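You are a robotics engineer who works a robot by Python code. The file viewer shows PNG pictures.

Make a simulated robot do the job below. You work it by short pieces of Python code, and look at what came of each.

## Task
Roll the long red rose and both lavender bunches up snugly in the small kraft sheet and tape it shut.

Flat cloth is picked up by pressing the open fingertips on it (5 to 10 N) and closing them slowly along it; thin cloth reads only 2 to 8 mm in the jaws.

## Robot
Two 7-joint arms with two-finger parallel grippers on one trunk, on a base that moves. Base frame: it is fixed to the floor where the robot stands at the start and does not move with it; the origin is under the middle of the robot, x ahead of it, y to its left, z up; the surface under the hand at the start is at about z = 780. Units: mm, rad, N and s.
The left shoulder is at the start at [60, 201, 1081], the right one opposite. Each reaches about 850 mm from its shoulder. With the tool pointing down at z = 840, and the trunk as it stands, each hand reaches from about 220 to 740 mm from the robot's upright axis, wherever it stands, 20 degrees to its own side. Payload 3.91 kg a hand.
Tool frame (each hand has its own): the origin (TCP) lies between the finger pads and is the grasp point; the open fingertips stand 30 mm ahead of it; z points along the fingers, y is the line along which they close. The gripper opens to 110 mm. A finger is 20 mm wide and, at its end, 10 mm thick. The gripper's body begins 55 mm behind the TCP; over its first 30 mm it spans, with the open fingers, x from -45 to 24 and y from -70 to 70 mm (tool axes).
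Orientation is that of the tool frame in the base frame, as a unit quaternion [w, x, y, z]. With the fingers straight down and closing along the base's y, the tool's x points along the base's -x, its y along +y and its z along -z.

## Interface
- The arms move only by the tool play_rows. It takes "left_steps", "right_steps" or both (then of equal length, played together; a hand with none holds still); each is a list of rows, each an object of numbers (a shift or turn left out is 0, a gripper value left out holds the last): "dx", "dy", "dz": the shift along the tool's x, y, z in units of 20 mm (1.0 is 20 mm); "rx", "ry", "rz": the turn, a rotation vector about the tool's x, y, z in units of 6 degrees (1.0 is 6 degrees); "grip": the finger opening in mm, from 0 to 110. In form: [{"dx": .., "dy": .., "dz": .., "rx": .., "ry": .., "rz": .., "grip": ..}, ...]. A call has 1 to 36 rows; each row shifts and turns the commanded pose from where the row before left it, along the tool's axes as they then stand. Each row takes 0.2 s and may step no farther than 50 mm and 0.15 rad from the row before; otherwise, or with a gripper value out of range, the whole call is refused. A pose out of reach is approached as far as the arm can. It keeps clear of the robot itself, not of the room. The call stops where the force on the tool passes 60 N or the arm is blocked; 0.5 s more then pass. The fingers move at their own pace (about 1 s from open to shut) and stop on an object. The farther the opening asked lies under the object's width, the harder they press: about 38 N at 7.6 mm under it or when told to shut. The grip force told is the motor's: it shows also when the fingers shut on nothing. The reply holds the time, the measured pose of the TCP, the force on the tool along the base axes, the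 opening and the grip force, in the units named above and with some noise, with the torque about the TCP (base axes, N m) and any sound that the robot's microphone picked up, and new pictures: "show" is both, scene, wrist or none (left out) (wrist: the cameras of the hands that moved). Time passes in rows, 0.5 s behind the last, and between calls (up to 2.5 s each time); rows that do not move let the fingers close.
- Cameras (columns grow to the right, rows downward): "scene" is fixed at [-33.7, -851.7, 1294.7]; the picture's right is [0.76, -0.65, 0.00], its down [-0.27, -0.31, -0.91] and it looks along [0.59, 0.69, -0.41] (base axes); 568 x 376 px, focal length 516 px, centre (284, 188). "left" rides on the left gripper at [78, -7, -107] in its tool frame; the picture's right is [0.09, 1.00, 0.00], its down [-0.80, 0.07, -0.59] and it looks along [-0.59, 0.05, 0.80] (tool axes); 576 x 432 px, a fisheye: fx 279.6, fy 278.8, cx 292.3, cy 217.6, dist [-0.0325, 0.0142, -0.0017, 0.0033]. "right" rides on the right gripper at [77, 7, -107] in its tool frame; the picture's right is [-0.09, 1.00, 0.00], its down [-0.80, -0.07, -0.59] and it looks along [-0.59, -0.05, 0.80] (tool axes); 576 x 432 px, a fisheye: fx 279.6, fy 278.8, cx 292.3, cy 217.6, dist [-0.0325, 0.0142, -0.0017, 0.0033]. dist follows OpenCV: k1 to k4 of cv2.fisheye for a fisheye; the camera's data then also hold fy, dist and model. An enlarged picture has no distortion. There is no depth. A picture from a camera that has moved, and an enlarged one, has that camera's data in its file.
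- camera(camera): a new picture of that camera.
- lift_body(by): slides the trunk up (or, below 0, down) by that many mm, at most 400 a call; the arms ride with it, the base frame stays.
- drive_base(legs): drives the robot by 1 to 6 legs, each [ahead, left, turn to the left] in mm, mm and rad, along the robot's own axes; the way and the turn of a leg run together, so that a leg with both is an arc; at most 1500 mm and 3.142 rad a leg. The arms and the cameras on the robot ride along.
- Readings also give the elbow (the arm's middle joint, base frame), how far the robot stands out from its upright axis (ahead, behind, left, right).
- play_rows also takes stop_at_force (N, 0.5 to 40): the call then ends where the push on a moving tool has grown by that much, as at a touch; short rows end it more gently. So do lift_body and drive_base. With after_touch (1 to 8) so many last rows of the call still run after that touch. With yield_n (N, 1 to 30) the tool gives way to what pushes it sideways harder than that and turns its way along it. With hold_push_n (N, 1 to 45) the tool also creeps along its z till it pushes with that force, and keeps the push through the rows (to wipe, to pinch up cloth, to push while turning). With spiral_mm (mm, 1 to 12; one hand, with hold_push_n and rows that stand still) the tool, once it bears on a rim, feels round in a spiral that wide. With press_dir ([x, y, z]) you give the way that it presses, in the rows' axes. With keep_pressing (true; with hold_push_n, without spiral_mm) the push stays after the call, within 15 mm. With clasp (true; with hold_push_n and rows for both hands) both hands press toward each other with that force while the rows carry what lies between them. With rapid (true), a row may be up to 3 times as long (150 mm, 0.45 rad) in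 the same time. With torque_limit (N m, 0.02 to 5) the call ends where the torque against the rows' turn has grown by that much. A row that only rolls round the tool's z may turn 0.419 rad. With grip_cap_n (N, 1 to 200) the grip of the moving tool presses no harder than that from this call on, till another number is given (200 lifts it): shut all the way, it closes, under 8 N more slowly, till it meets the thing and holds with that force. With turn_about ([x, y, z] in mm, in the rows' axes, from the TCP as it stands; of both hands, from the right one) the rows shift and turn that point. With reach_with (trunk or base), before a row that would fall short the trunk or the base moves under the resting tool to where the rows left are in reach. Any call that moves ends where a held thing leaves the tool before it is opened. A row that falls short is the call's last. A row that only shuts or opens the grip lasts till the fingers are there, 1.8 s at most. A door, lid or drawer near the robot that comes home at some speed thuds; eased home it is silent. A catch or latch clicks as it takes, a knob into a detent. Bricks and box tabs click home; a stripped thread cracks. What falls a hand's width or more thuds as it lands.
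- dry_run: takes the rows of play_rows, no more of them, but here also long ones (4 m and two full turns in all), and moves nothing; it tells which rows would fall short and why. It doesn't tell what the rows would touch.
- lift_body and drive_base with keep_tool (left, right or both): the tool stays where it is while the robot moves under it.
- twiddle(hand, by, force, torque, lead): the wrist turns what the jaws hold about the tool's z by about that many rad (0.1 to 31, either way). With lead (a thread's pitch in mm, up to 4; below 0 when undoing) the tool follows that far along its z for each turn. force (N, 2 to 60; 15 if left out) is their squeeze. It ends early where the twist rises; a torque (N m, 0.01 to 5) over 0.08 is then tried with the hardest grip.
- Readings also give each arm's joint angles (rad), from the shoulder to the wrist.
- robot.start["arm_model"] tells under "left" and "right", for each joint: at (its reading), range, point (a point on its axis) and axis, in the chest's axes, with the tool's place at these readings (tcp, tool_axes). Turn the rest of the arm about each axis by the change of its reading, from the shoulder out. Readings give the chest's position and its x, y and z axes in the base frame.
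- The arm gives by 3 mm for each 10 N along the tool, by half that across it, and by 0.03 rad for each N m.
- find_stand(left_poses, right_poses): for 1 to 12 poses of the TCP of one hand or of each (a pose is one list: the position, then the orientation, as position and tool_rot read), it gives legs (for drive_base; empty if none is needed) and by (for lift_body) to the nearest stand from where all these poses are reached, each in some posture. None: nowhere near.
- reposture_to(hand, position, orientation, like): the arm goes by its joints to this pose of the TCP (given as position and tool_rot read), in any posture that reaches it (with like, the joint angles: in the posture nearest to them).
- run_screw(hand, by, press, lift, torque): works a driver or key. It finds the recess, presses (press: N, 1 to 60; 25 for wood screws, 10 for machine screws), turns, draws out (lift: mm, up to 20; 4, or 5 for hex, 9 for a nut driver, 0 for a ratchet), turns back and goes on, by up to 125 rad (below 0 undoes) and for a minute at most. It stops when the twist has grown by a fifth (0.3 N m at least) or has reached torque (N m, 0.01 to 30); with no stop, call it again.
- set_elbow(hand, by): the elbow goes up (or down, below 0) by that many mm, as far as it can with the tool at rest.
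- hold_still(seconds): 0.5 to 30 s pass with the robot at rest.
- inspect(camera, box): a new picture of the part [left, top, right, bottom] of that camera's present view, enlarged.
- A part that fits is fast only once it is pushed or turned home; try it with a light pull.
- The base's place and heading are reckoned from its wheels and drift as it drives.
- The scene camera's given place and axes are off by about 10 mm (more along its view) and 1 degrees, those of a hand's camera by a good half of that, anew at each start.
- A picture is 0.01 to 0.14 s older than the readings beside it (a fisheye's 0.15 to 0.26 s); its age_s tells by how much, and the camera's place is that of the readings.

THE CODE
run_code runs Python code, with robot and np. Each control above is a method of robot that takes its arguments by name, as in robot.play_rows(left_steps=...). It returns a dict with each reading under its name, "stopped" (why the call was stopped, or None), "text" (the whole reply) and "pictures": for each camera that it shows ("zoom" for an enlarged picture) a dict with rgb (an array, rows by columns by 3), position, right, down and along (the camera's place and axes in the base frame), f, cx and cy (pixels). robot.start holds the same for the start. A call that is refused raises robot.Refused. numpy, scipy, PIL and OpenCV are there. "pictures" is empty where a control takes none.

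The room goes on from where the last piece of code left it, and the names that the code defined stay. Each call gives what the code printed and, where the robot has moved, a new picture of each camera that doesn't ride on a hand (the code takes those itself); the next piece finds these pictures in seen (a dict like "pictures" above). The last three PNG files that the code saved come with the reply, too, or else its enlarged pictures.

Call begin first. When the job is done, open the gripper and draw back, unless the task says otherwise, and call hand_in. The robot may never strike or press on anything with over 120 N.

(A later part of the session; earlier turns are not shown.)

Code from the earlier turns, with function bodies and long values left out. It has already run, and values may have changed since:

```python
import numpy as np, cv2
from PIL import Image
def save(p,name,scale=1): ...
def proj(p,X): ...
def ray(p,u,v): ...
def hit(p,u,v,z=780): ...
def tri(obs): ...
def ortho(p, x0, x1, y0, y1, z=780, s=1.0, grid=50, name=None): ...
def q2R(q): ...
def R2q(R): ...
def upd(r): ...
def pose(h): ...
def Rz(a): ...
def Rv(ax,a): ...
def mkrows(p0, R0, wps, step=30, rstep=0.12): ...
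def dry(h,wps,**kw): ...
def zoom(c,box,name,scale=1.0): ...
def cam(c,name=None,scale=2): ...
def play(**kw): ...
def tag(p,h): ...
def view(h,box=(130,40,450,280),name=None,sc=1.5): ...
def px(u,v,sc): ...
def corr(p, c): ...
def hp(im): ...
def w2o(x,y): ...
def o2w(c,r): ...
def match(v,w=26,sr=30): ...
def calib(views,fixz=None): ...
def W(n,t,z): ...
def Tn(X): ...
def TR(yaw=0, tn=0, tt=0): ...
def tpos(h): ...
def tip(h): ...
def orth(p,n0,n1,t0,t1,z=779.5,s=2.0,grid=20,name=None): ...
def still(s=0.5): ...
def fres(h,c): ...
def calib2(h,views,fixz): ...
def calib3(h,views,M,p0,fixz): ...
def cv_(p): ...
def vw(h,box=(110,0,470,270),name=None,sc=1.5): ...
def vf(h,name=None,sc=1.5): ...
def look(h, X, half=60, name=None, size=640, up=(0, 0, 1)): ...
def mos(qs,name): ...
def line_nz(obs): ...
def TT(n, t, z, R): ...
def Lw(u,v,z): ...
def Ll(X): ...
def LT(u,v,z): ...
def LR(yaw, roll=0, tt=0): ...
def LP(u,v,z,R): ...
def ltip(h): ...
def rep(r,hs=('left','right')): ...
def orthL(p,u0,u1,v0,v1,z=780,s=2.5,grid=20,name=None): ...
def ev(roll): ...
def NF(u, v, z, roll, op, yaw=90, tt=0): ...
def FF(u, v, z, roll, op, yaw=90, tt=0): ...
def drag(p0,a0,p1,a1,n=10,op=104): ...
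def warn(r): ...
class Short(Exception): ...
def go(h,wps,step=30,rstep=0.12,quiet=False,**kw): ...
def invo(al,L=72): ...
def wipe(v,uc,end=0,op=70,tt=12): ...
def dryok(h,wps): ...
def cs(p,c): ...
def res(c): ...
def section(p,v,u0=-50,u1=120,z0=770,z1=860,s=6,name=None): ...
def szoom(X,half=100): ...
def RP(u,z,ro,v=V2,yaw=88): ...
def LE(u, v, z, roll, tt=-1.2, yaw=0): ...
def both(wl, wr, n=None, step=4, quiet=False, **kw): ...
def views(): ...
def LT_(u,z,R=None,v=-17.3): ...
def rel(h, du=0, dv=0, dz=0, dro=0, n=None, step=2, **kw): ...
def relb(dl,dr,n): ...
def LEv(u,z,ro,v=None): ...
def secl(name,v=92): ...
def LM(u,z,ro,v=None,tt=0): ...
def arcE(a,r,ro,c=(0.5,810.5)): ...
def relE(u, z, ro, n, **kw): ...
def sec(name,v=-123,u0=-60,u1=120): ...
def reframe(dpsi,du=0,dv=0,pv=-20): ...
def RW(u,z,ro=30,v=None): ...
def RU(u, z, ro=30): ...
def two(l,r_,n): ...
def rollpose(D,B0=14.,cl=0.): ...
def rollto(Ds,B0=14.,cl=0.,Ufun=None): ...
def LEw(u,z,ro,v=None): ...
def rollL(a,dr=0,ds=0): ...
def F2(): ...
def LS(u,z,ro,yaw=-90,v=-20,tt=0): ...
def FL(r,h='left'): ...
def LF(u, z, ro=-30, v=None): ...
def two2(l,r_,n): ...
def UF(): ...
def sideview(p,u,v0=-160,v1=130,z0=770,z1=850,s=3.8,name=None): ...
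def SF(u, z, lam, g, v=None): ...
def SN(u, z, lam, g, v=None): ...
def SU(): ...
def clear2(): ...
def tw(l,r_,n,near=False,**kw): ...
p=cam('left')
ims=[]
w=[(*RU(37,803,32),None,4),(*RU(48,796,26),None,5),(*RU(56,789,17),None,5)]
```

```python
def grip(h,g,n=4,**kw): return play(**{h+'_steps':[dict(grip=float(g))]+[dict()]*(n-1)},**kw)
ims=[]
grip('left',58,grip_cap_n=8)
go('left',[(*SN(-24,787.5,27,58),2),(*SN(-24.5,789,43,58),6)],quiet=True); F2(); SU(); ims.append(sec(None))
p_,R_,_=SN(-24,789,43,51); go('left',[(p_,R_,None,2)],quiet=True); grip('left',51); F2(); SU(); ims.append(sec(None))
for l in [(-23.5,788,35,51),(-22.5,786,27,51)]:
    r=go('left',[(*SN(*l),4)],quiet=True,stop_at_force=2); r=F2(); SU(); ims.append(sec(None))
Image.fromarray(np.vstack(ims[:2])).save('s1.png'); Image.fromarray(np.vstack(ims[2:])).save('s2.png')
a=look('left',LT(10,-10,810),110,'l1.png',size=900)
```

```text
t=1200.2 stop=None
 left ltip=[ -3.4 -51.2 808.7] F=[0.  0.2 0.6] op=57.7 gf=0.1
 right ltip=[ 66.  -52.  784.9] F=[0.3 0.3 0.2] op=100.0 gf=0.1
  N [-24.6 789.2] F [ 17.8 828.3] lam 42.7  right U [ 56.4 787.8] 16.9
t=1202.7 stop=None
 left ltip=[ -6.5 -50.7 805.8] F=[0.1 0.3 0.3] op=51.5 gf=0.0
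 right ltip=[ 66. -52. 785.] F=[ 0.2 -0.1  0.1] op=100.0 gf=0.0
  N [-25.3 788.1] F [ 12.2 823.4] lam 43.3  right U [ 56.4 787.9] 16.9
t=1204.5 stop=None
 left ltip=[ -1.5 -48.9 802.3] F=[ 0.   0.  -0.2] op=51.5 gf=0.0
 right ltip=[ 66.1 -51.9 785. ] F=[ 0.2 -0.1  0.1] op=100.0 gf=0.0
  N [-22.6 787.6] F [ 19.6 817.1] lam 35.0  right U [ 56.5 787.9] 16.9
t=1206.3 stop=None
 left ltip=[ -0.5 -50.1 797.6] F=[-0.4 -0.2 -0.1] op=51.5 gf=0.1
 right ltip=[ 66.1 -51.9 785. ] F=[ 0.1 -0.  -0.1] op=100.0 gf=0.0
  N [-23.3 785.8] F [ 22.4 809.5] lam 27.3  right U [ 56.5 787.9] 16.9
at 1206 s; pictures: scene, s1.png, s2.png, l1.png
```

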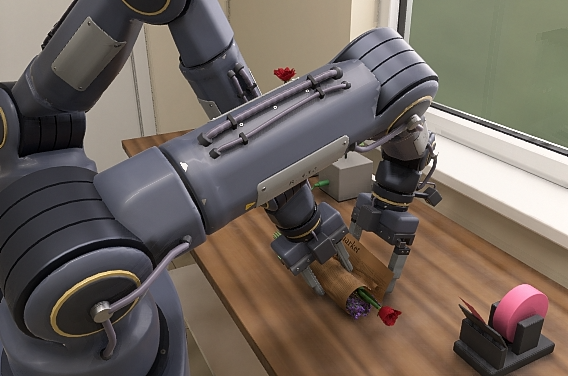

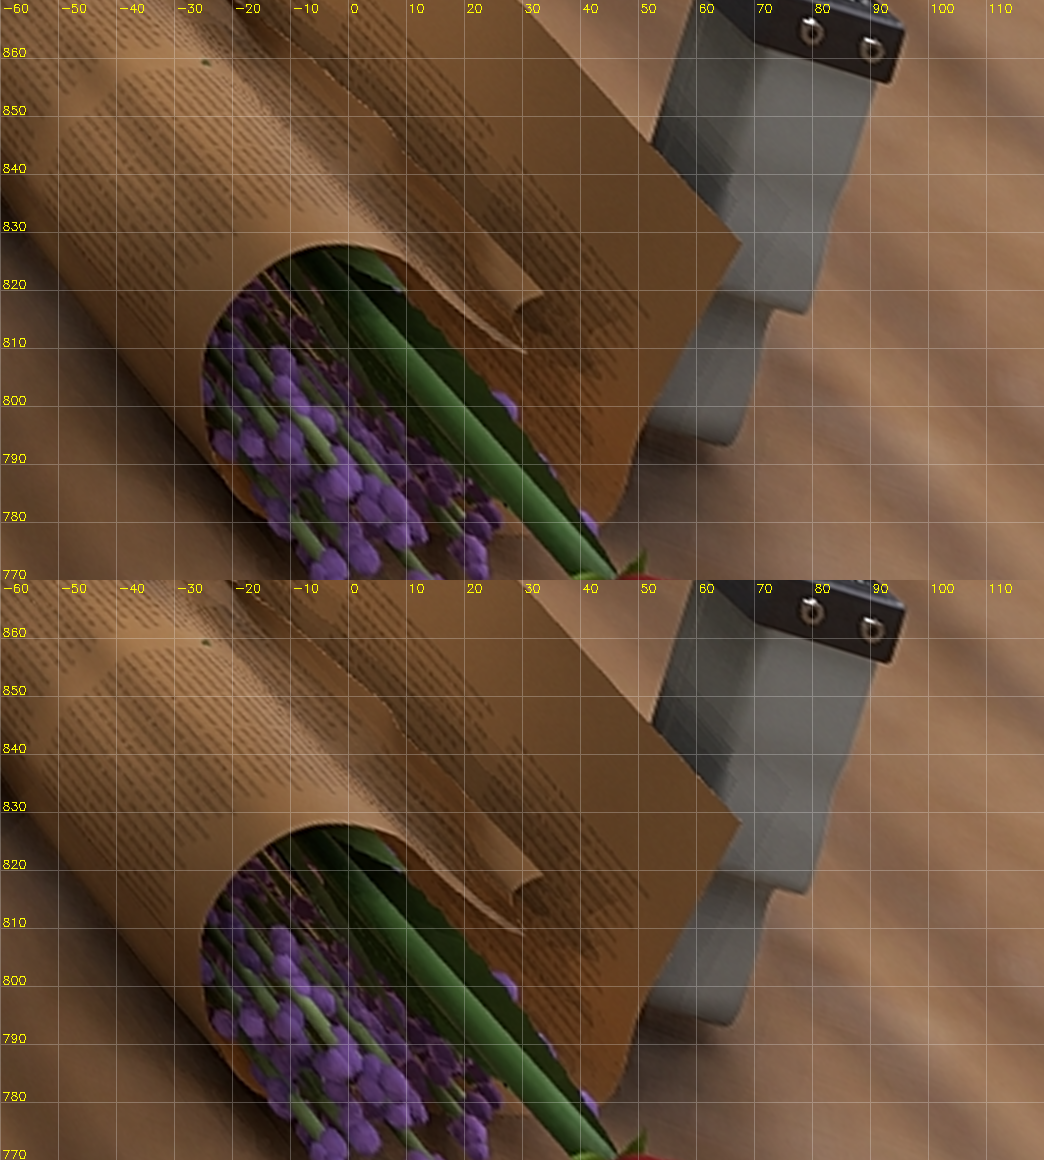

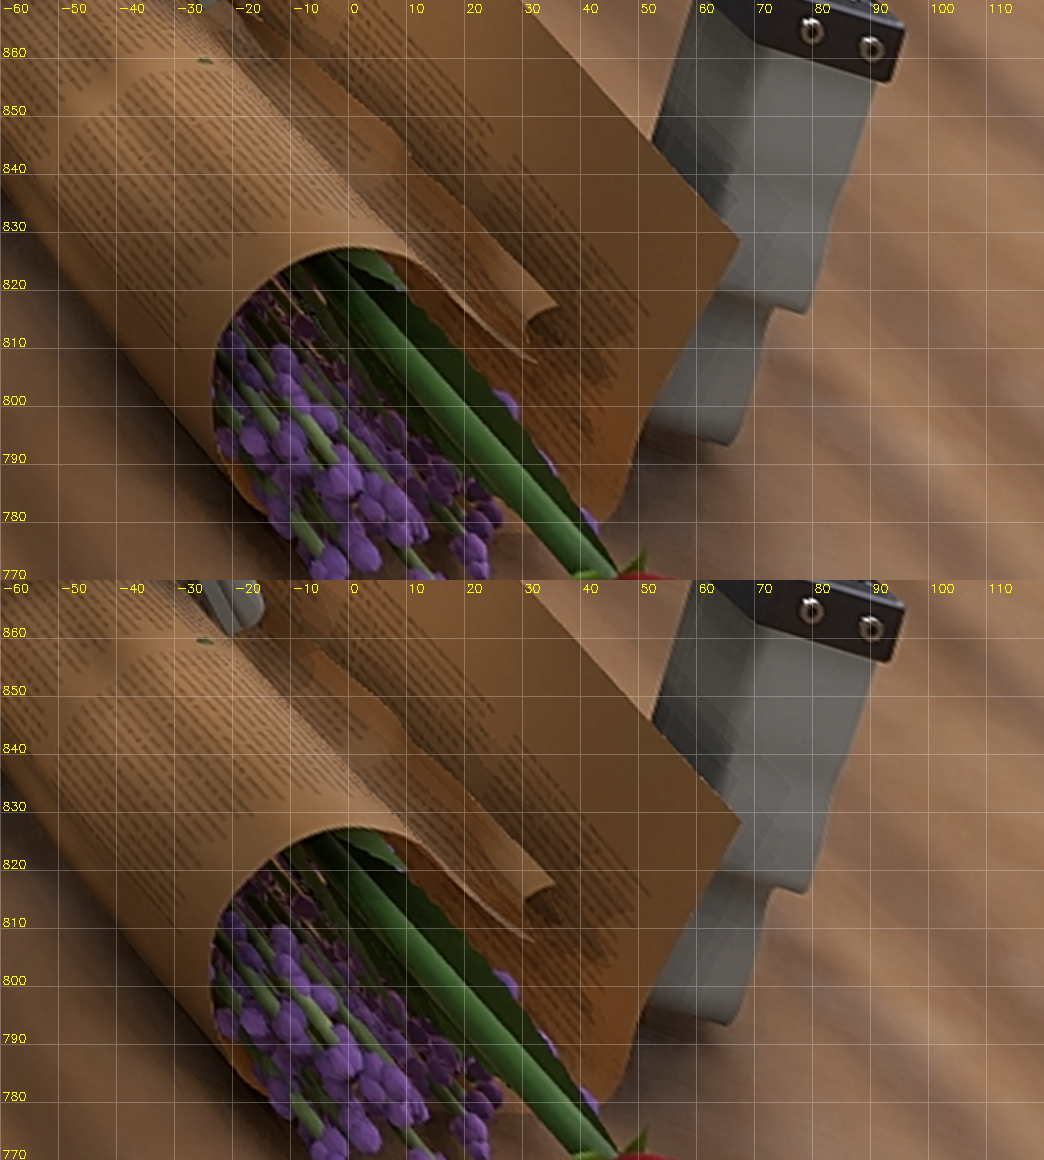

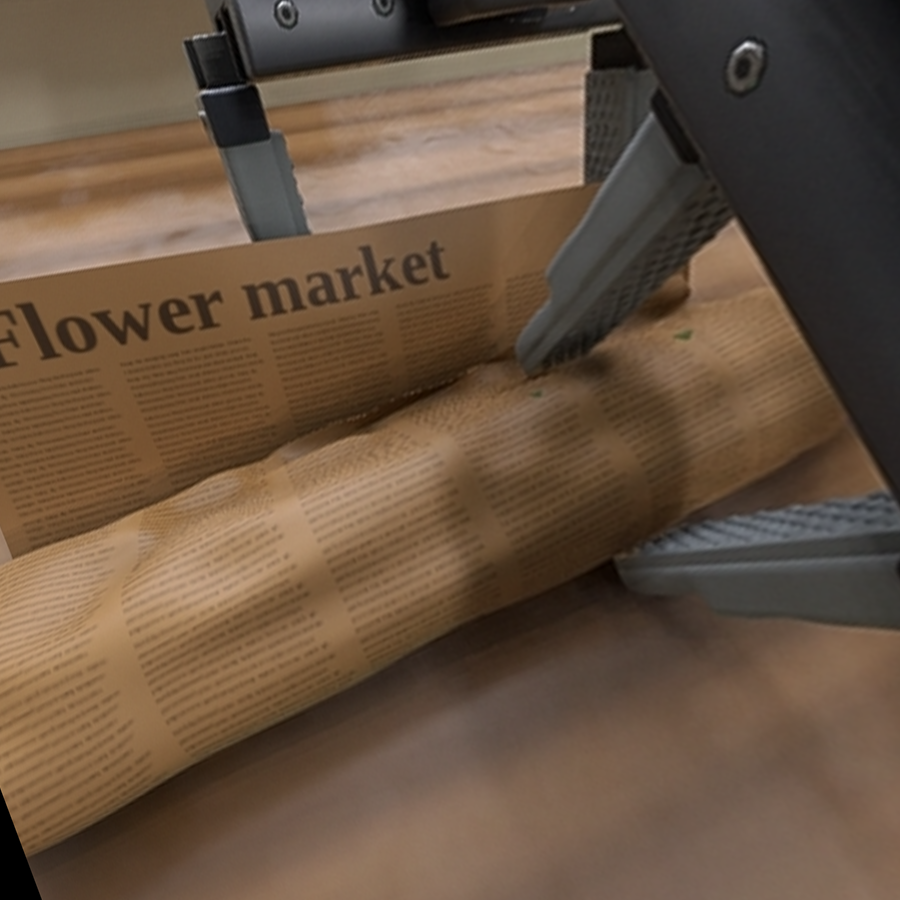

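```python
ims=[]
p_,R_,_=SN(-22.5,786,26,47.5); go('left',[(p_,R_,None,2)],quiet=True); grip('left',47.5); F2(); SU(); ims.append(sec(None))
for r_ in [(45,788,16),(42,794,19),(39.5,801,24),(35,807,29),(29,810,33)]:
    r=go('right',[(*RU(*r_),None,4)],quiet=True,stop_at_force=2.5); st=r['stopped']; r=F2(); SU(); print(clear2()); ims.append(sec(None))
    if st or np.linalg.norm(FL(r,'right'))>1.8: print('halt',st); break
Image.fromarray(np.vstack([ims[0],ims[3]])).save('s1.png'); Image.fromarray(np.vstack(ims[-2:])).save('s2.png')
a=look('left',LT(10,-10,810),110,'l1.png',size=900)
```

```text
t=1209.3 stop=None
 left ltip=[ -0.2 -50.3 796.5] F=[-0.1  0.3  0.7] op=47.5 gf=0.4
 right ltip=[ 66.  -51.8 785. ] F=[ 0.1  0.  -0.1] op=100.0 gf=0.0
  N [-21.6 786.2] F [ 21.2 806.7] lam 25.7  right U [ 56.5 787.9] 16.9
t=1211.1 stop=None
 left ltip=[ -0.2 -50.3 796.5] F=[-0.2  0.7  0.1] op=47.5 gf=0.0
 right ltip=[ 54.3 -49.  785.6] F=[-0.2 -0.3 -0.1] op=100.0 gf=0.0
  N [-21.6 786.2] F [ 21.2 806.7] lam 25.7  right U [ 44.7 788.4] 16.2
10.5
t=1212.7 stop=None
 left ltip=[ -0.2 -50.3 796.5] F=[ 0.1  0.4 -0.1] op=47.5 gf=0.7
 right ltip=[ 50.7 -48.6 790.3] F=[-0.   0.  -0.4] op=100.0 gf=0.0
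  N [-21.6 786.2] F [ 21.2 806.7] lam 25.7  right U [ 41.2 793.5] 18.7
9.9
t=1214.3 stop=None
 left ltip=[ -0.2 -50.3 796.5] F=[-0.4 -0.2  0.1] op=47.5 gf=0.2
 right ltip=[ 48.5 -49.8 797.2] F=[ 0.2  0.  -0.4] op=100.0 gf=0.1
  N [-21.6 786.2] F [ 21.2 806.7] lam 25.7  right U [ 39.3 801.2] 23.8
13.6
t=1216.1 stop=None
 left ltip=[ -0.2 -50.3 796.5] F=[-0.   0.1 -0.2] op=47.5 gf=0.5
 right ltip=[ 45.  -51.3 802.4] F=[0.2 0.2 0. ] op=100.0 gf=0.1
  N [-21.6 786.2] F [ 21.2 806.7] lam 25.7  right U [ 36.3 807.3] 29.1
16.6
t=1217.8 stop=None
 left ltip=[ -0.2 -50.3 796.4] F=[-0.   0.1  0.2] op=47.5 gf=0.1
 right ltip=[ 36.9 -49.5 806.2] F=[ 0.   0.3 -0. ] op=100.0 gf=0.1
  N [-21.6 786.1] F [ 21.2 806.6] lam 25.7  right U [ 28.5 811.7] 33.0
15.2
at 1218 s; pictures: scene, s1.png, s2.png, l1.png
```

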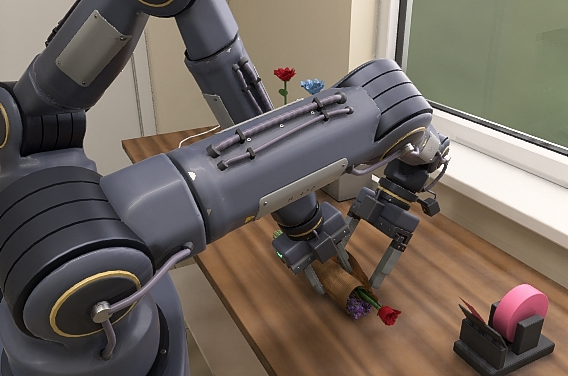

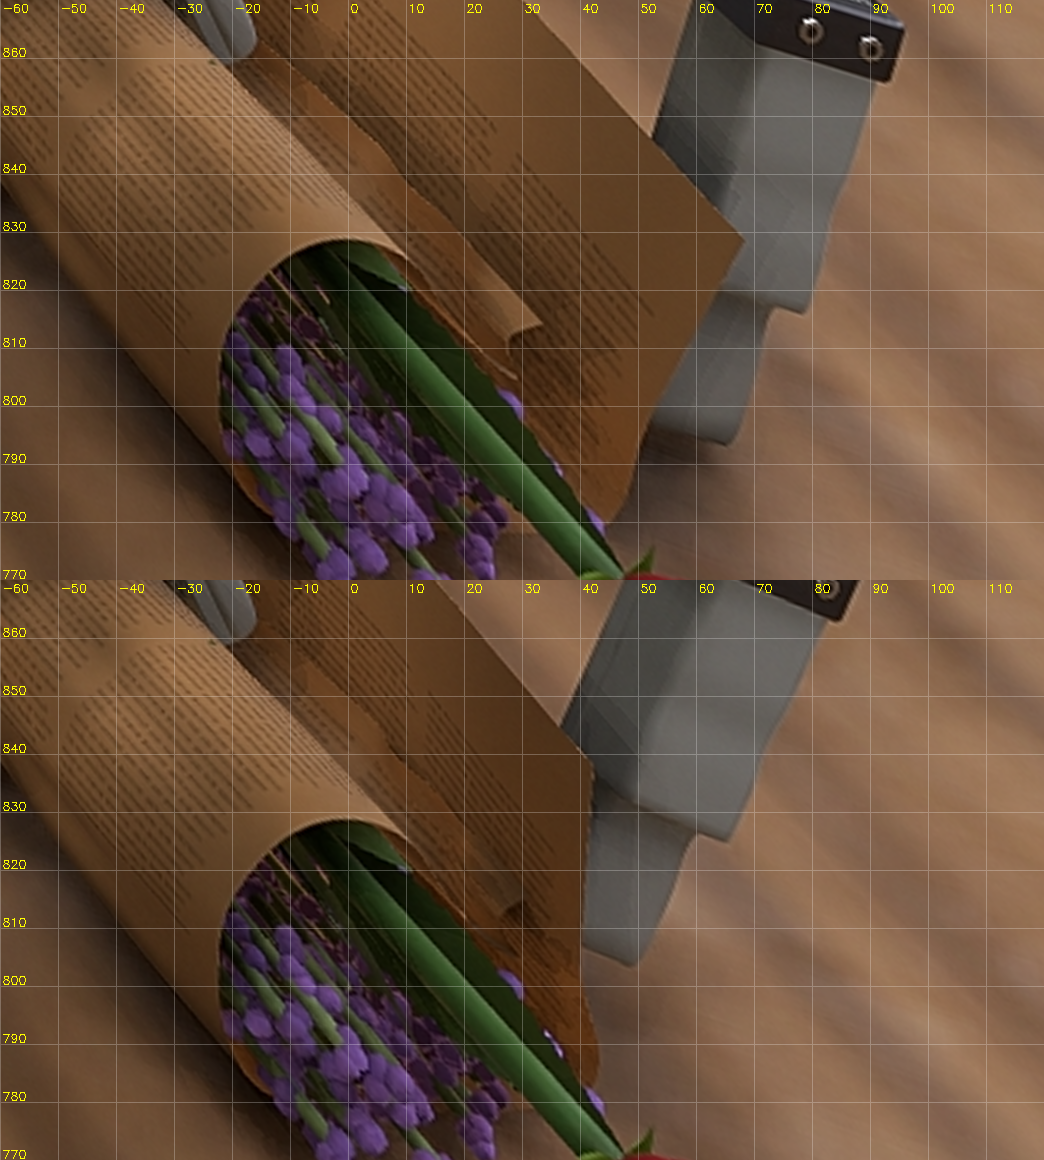

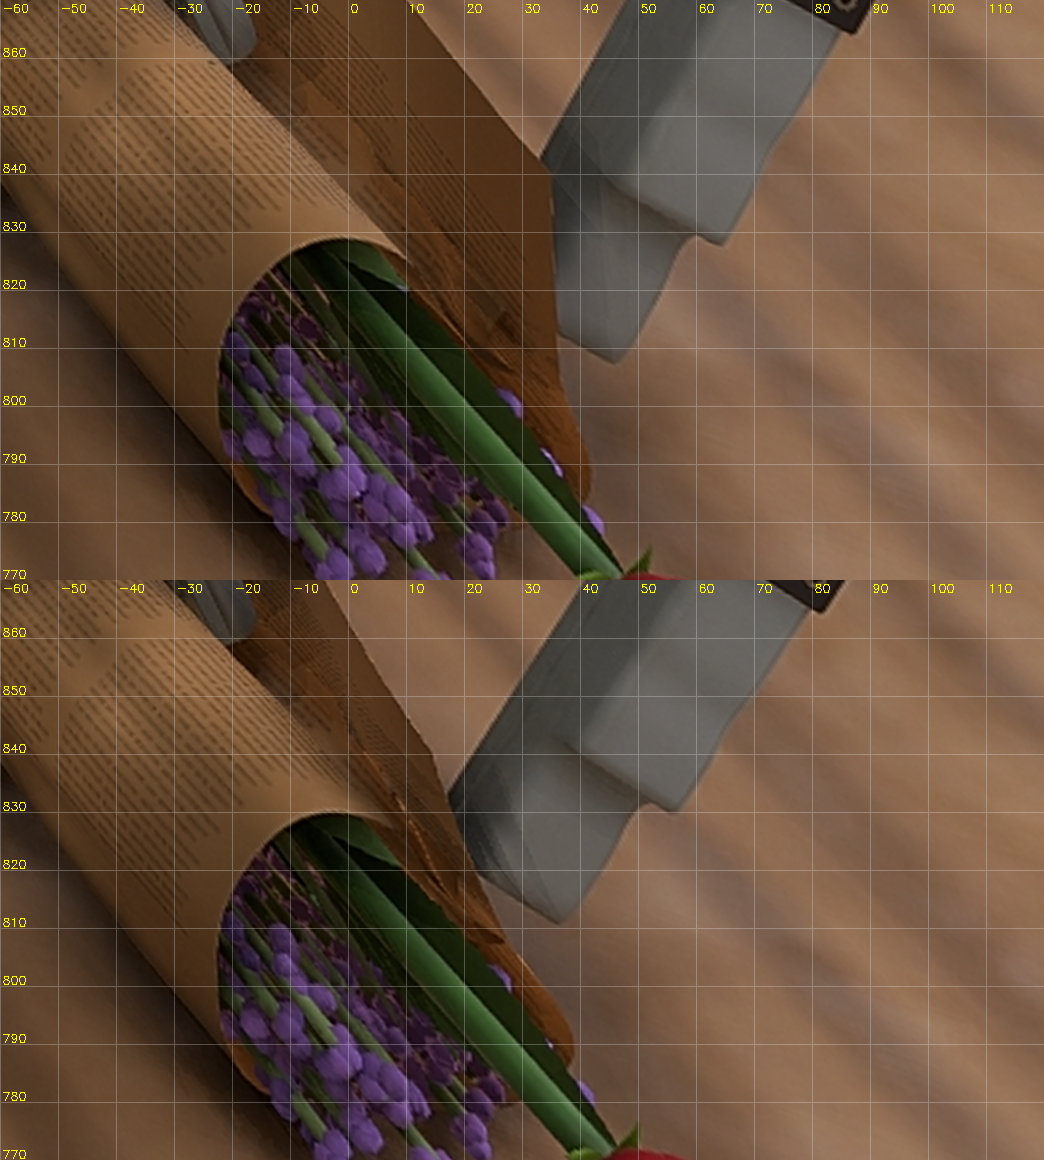

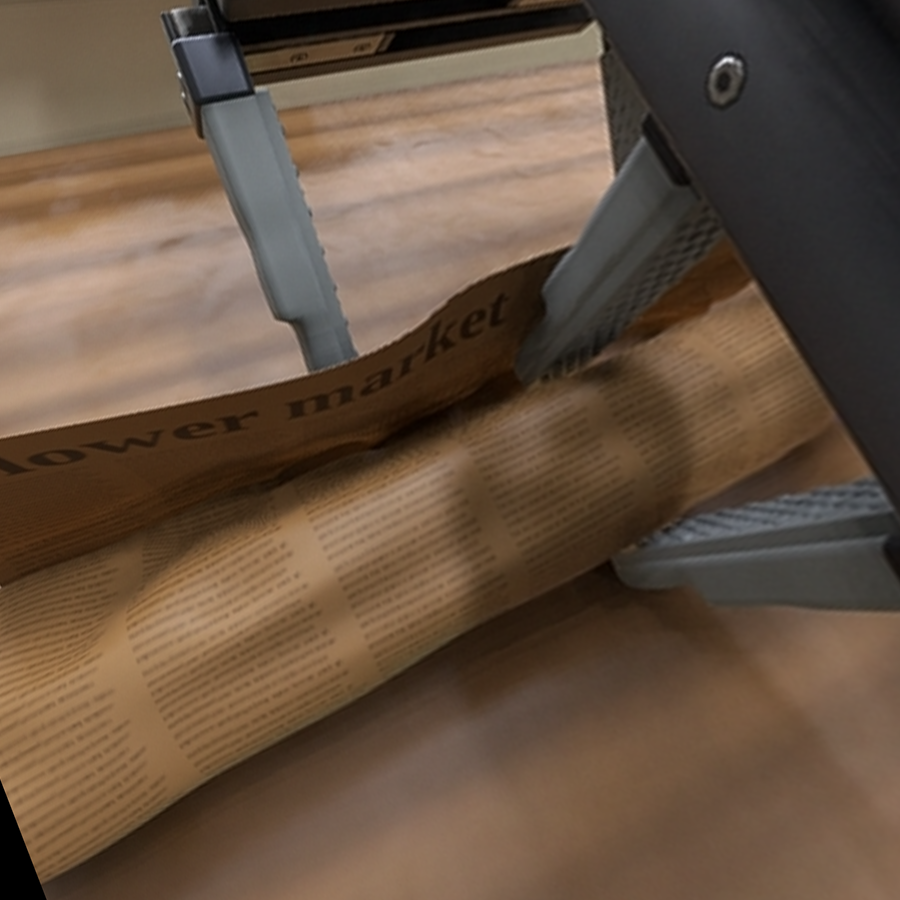

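```python
ims=[]
w=[(*RU(40,808,30),None,4),(*RU(52,798,24),None,4),(*RU(52,789,19),None,4)]
if dryok('right',w): go('right',w,quiet=True); F2(); SU(); print(clear2()); ims.append(sec(None))
for r_ in [(44,788.5,19),(39,790,21),(35,793,25),(31.5,797,30),(28,801,33)]:
    r=go('right',[(*RU(*r_),None,4)],quiet=True,stop_at_force=2.5); st=r['stopped']; r=F2(); SU(); print(clear2()); ims.append(sec(None))
    if st or np.linalg.norm(FL(r,'right'))>1.8: print('halt',st); break
Image.fromarray(np.vstack([ims[2],ims[3]])).save('s1.png'); Image.fromarray(np.vstack(ims[-2:])).save('s2.png')
a=look('left',LT(10,-10,810),110,'l1.png',size=900)
```

```text
t=1221.3 stop=None
 left ltip=[ -0.2 -50.3 796.5] F=[-0.4 -0.1 -0.1] op=47.5 gf=0.2
 right ltip=[ 61.4 -49.8 785.3] F=[0.  0.4 0.2] op=100.0 gf=0.1
  N [-21.6 786.2] F [ 21.2 806.7] lam 25.7  right U [ 52.  788.6] 19.5
22.8
t=1223.1 stop=None
 left ltip=[ -0.2 -50.3 796.5] F=[ 0.  -0.3 -0.1] op=47.5 gf=0.0
 right ltip=[ 52.4 -51.3 784.5] F=[0. 0. 0.] op=100.0 gf=0.1
  N [-21.6 786.2] F [ 21.2 806.7] lam 25.7  right U [ 42.9 787.8] 19.0
14.1
t=1224.7 stop=None
 left ltip=[ -0.2 -50.3 796.5] F=[-0.1 -0.2  0.1] op=47.5 gf=0.2
 right ltip=[ 48.7 -49.3 785.8] F=[-0.  -0.3 -0.2] op=100.0 gf=0.0
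  N [-21.6 786.2] F [ 21.2 806.7] lam 25.7  right U [ 39.3 789.3] 20.5
13.5
t=1226.4 stop=None
 left ltip=[ -0.2 -50.3 796.5] F=[-0.3  0.4  0.5] op=47.5 gf=0.1
 right ltip=[ 43.4 -49.7 788.4] F=[ 0.4 -0.2  0.1] op=100.0 gf=0.1
  N [-21.6 786.2] F [ 21.2 806.7] lam 25.7  right U [ 34.4 792.6] 25.2
14.7
t=1228.1 stop=None
 left ltip=[ -0.2 -50.3 796.5] F=[-0.2 -0.   0.2] op=47.5 gf=0.4
 right ltip=[ 40.5 -51.2 791.8] F=[-0.1 -0.4 -0.4] op=100.0 gf=0.0
  N [-21.6 786.2] F [ 21.2 806.7] lam 25.7  right U [ 31.8 796.8] 30.0
18.6
t=1229.9 stop=None
 left ltip=[ -0.3 -50.2 796.5] F=[-0.5 -0.1  0.1] op=47.5 gf=0.1
 right ltip=[ 37.  -48.9 796.3] F=[ 0.5  0.2 -0. ] op=100.0 gf=0.1
  N [-21.7 786.2] F [ 21.1 806.7] lam 25.7  right U [ 28.6 801.7] 32.9
17.4
at 1230 s; pictures: scene, s1.png, s2.png, l1.png
```

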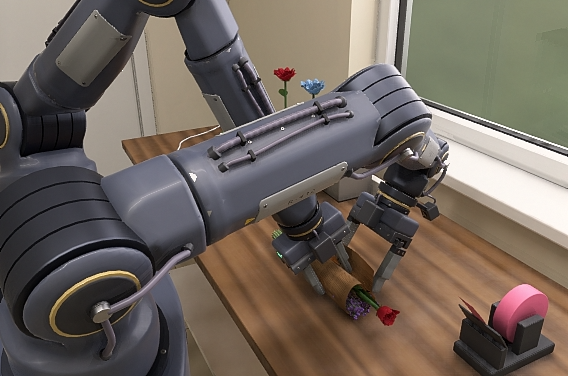

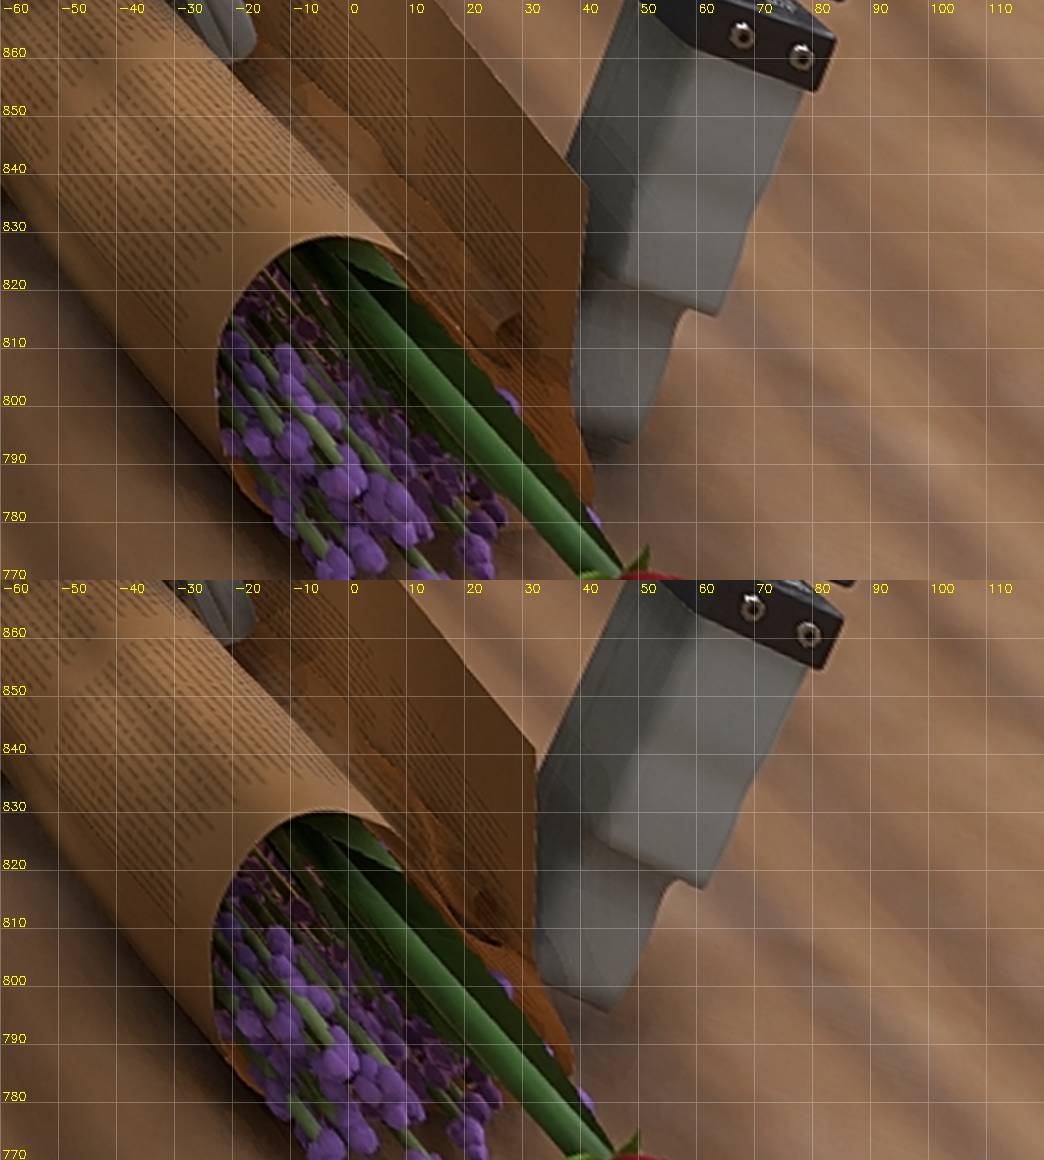

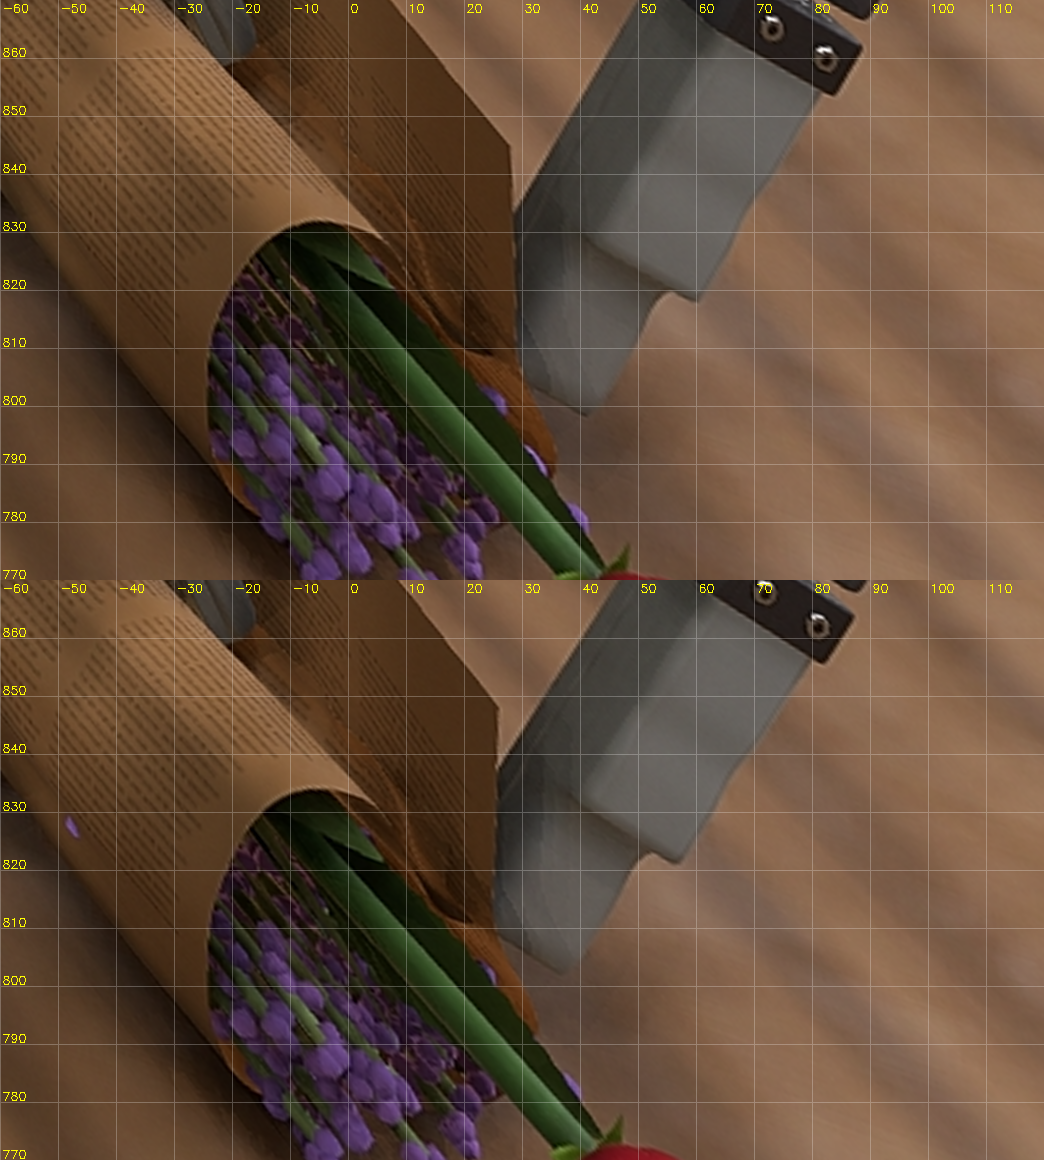

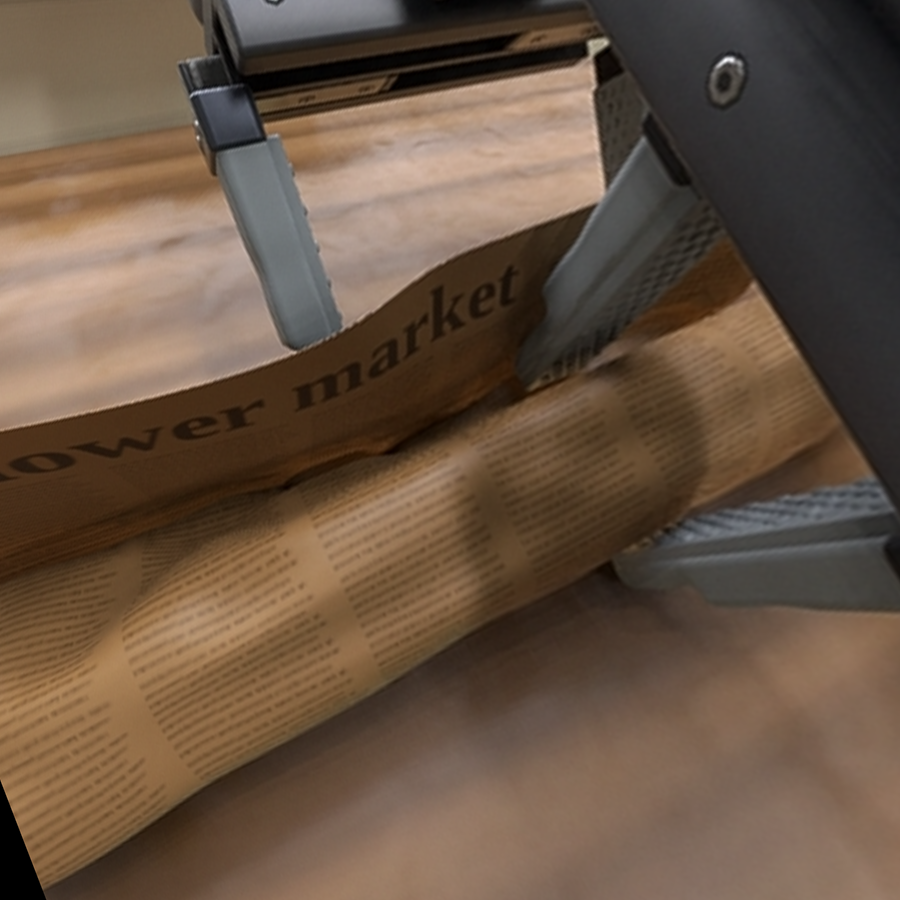

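```python
ims=[]
go('left',[(*SN(-22.5,786.2,27,55),1),(*SN(-22.5,786.5,28,55),2)],quiet=True); F2(); SU()
for l,r_ in [((-22.7,787.5,36,55),(27,804,35)),((-23,788.5,45,55),(24.5,809,37))]:
    tw(l,r_,5,near=True); r=F2(); SU(); print(clear2()); ims.append(sec(None))
    if np.linalg.norm(FL(r,'right'))>2 or np.linalg.norm(FL(r))>2: print('halt'); break
Image.fromarray(np.vstack(ims[-2:])).save('s1.png')
a=look('left',LT(10,-10,815),110,'l1.png',size=900)
```

```text
t=1231.4 stop=None
 left ltip=[  1.7 -49.5 800. ] F=[-0.6 -0.3  0.6] op=55.4 gf=0.2
 right ltip=[ 36.9 -49.  796.3] F=[0.7 0.2 0.3] op=100.0 gf=0.1
  N [-22.8 787. ] F [ 26.1 813. ] lam 28.0  right U [ 28.5 801.7] 32.9
t=1233.5 stop=None
 left ltip=[ -1.4 -49.3 802.9] F=[-0.1  0.2 -0.2] op=55.8 gf=0.6
 right ltip=[ 34.9 -50.4 798.9] F=[ 0.7  0.2 -0. ] op=99.9 gf=0.2
  N [-24.  786.4] F [ 21.1 819.4] lam 36.2  right U [ 26.7 804.7] 35.3
41.3
t=1236.3 stop=None
 left ltip=[ -3.8 -51.1 808. ] F=[-0.2  0.2 -0.3] op=54.9 gf=0.3
 right ltip=[ 31.  -49.7 802.2] F=[ 0.3  0.3 -0.4] op=99.9 gf=0.1
  N [-23.3 788.7] F [ 15.7 827.3] lam 44.7  right U [ 23.  808.2] 37.0
45.7
at 1236 s; pictures: scene, s1.png, l1.png
```

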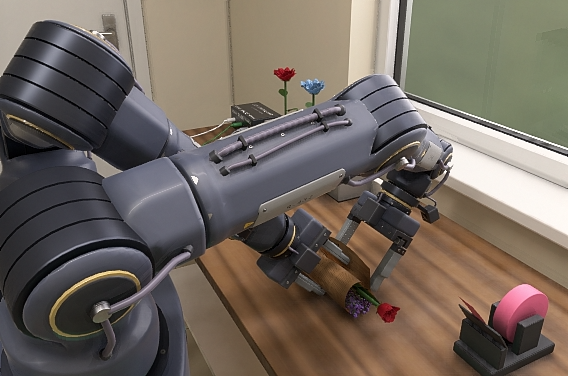

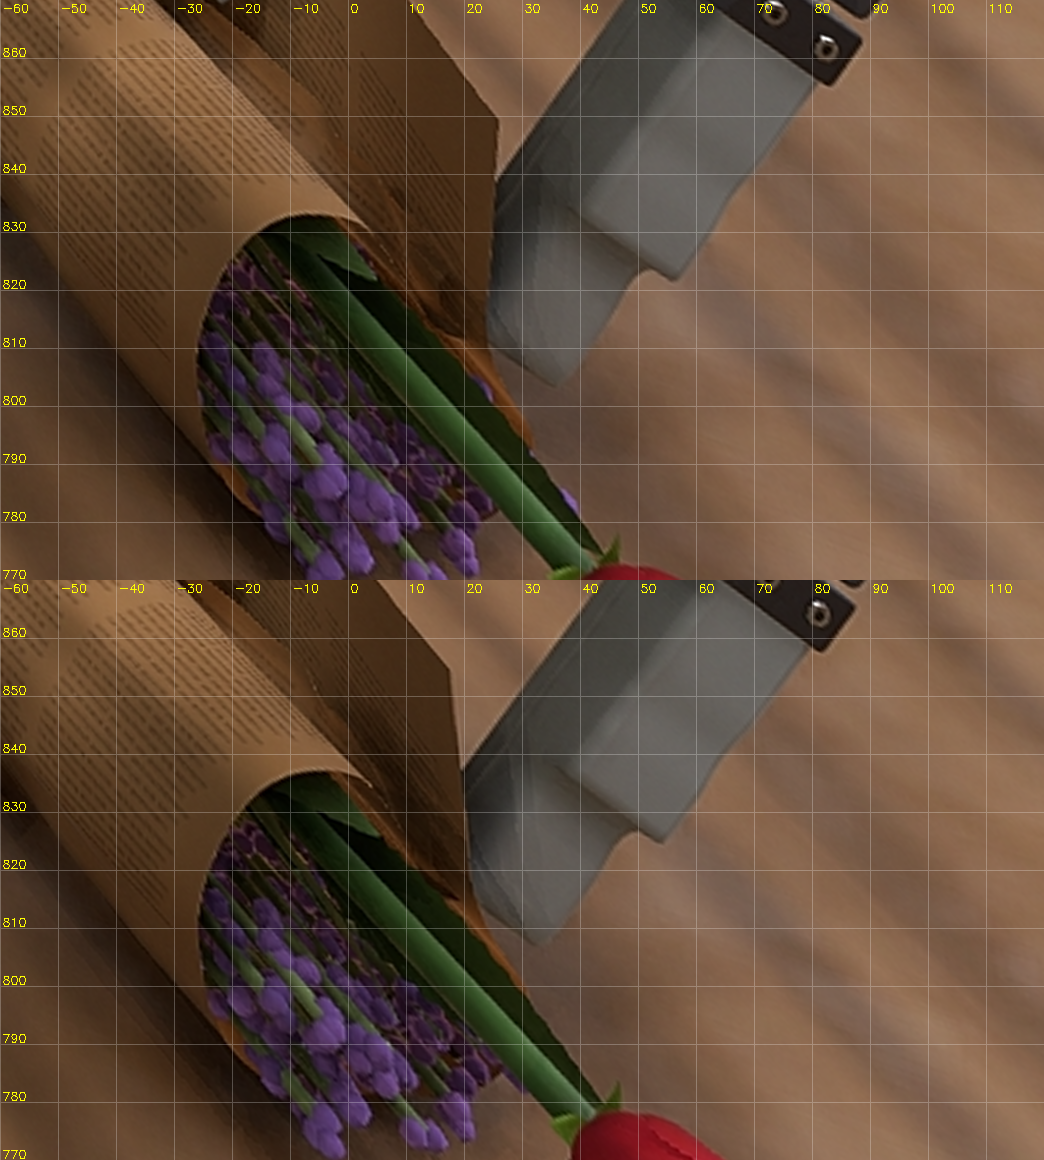

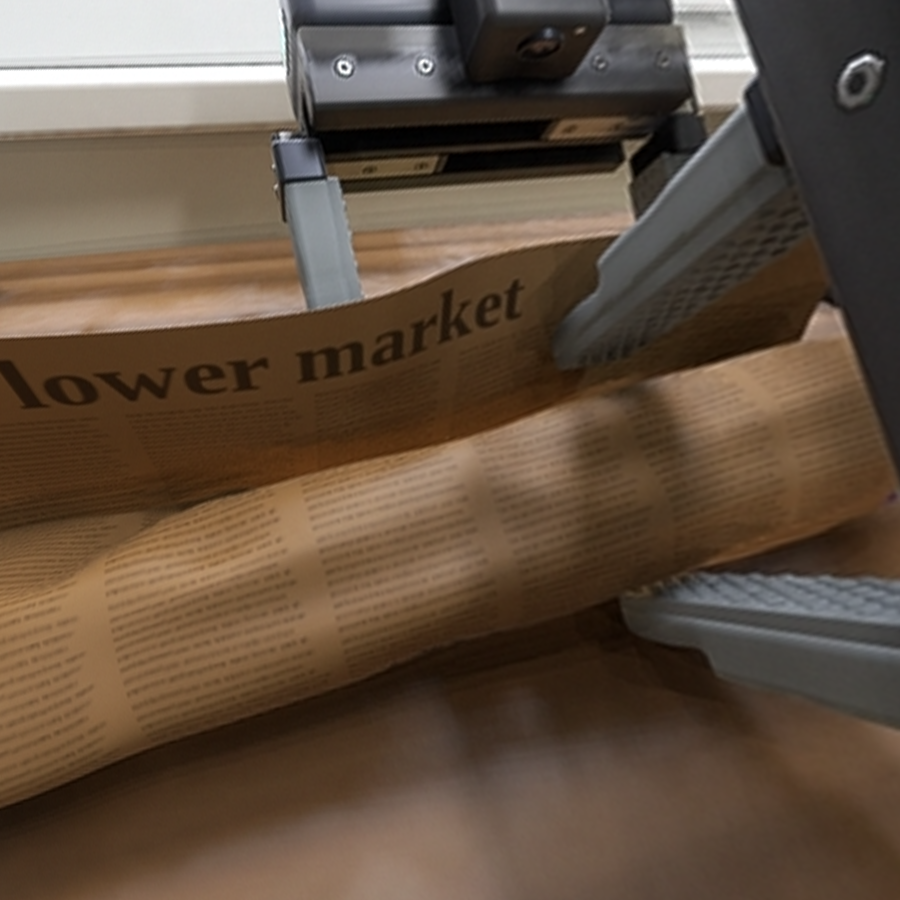

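```python
ims=[]
go('right',[(*RU(21.5,813,37),None,3)],quiet=True); F2(); SU(); ims.append(sec(None))
go('left',[(*SN(-31,794.5,45,55),3),(*SN(-48,812,43,55),5)],quiet=True); F2(); SU(); ims.append(sec(None))
Image.fromarray(np.vstack(ims[-2:])).save('s1.png')
a=look('left',LT(5,-10,815),120,'l1.png',size=900)
```

```text
t=1237.8 stop=None
 left ltip=[ -3.8 -50.9 808. ] F=[-0.4  0.  -0. ] op=54.9 gf=0.2
 right ltip=[ 30.9 -49.7 808.2] F=[-0.1  0.2 -0.3] op=99.9 gf=0.0
  N [-23.3 788.7] F [ 15.7 827.3] lam 44.7  right U [ 22.9 814.2] 37.0
t=1240.3 stop=None
 left ltip=[-26.7 -51.  833.5] F=[ 0. -0. -0.] op=54.9 gf=0.0
 right ltip=[ 30.9 -49.7 808.2] F=[ 0.4 -0.1 -0.4] op=99.9 gf=0.0
  N [-46.7 814.7] F [ -6.6 852.3] lam 43.1  right U [ 22.9 814.2] 37.0
at 1240 s; pictures: scene, s1.png, l1.png
```

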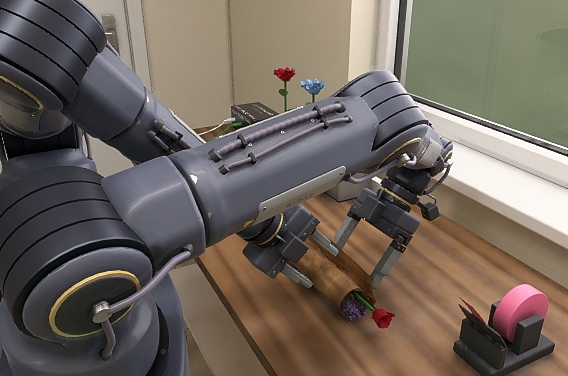

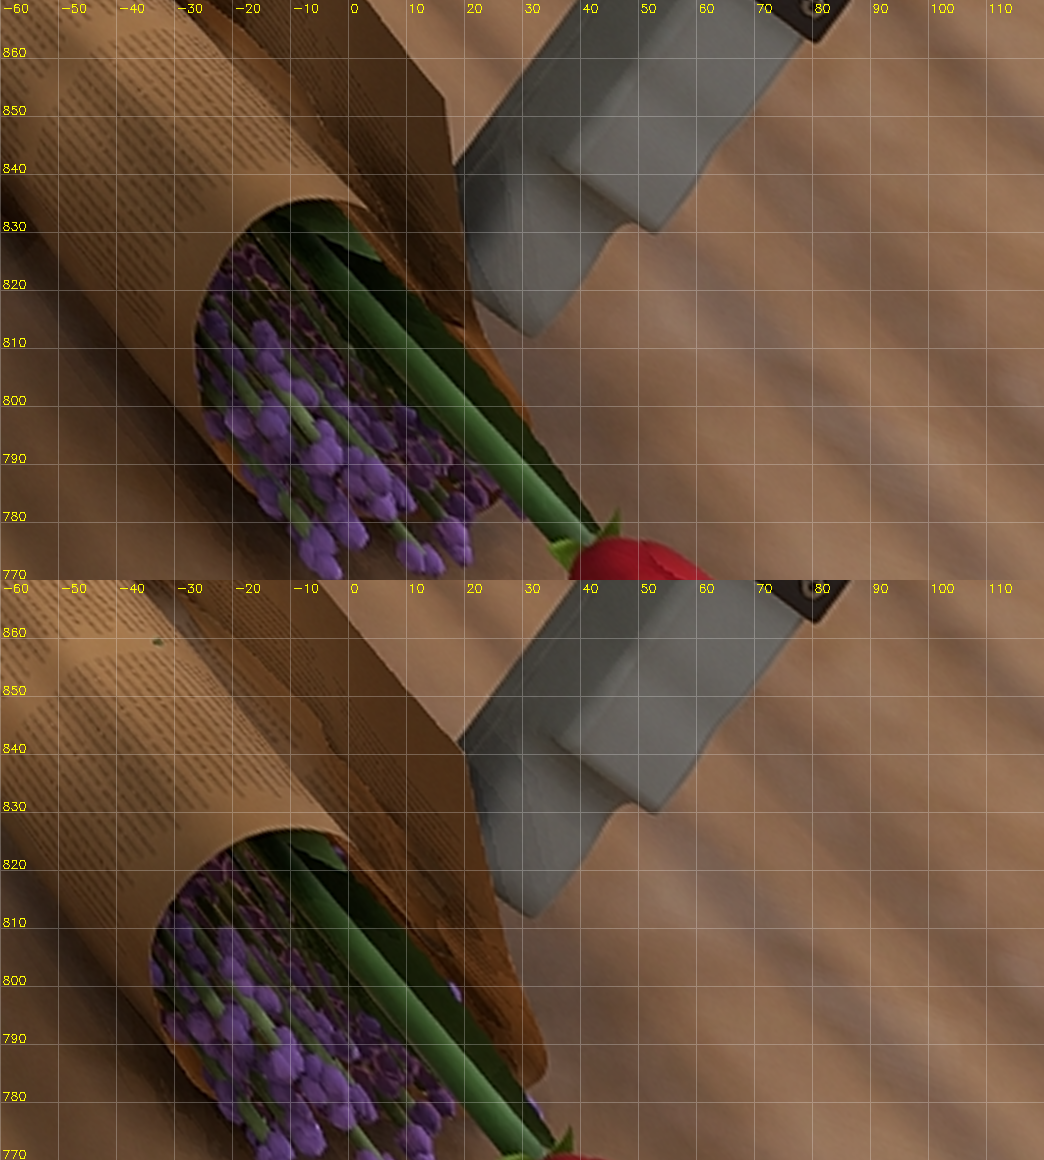

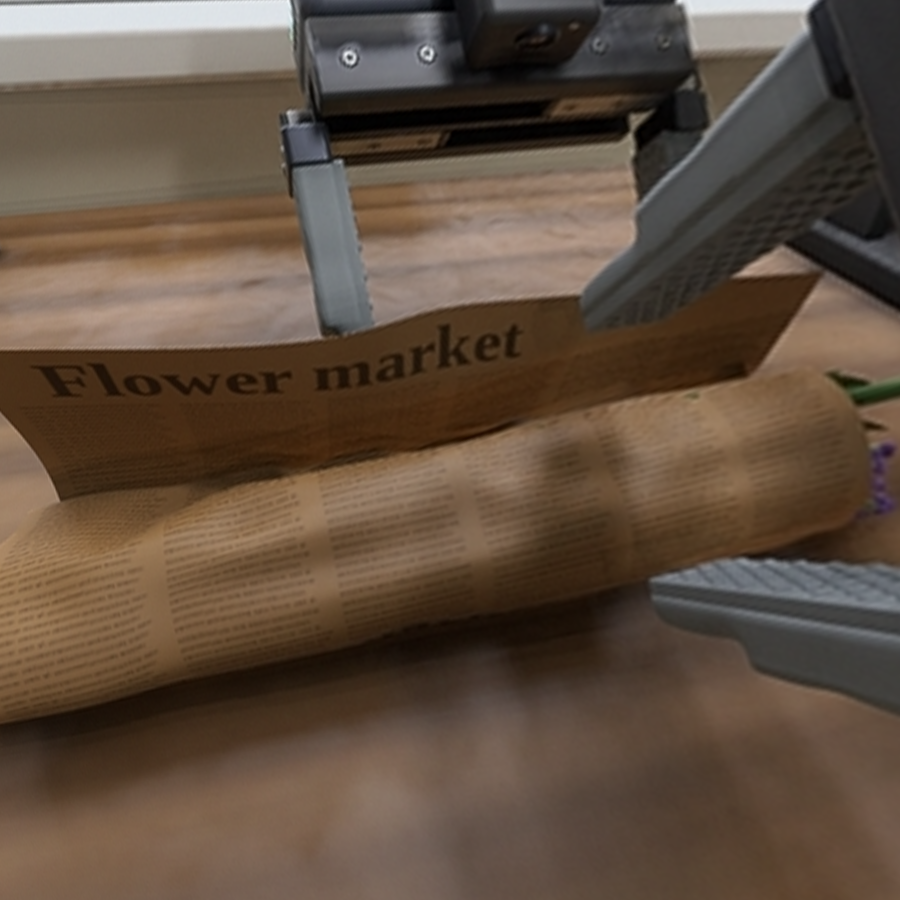

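```python
R=LR(-90,-8,-25)
w=[(*LS(-45,865,-35,v=-30),70,4),(*LS(-35,880,-22,v=50,tt=-12),90,5),(LP(-8,130,850,R),R,90,6)]
if dryok('left',w): go('left',w,quiet=True,grip_cap_n=200); F2(); print(clear2())
a=secl('l1.png',96)
b=look('left',LT(5,0,805),140,'l2.png',size=1000)
orthL(b,-70,80,-170,130,z=802,s=3.3,grid=10,name='l3.png');
```

```text
t=1244.8 stop=None
 left ltip=[ -8.8 132.3 847.6] F=[0.2 0.2 0.1] op=90.2 gf=0.0
 right ltip=[ 31.4 -49.  808.2] F=[-0.6 -0.1 -0.2] op=99.9 gf=0.0
107.1
at 1245 s; pictures: scene, l1.png, l2.png, l3.png
```

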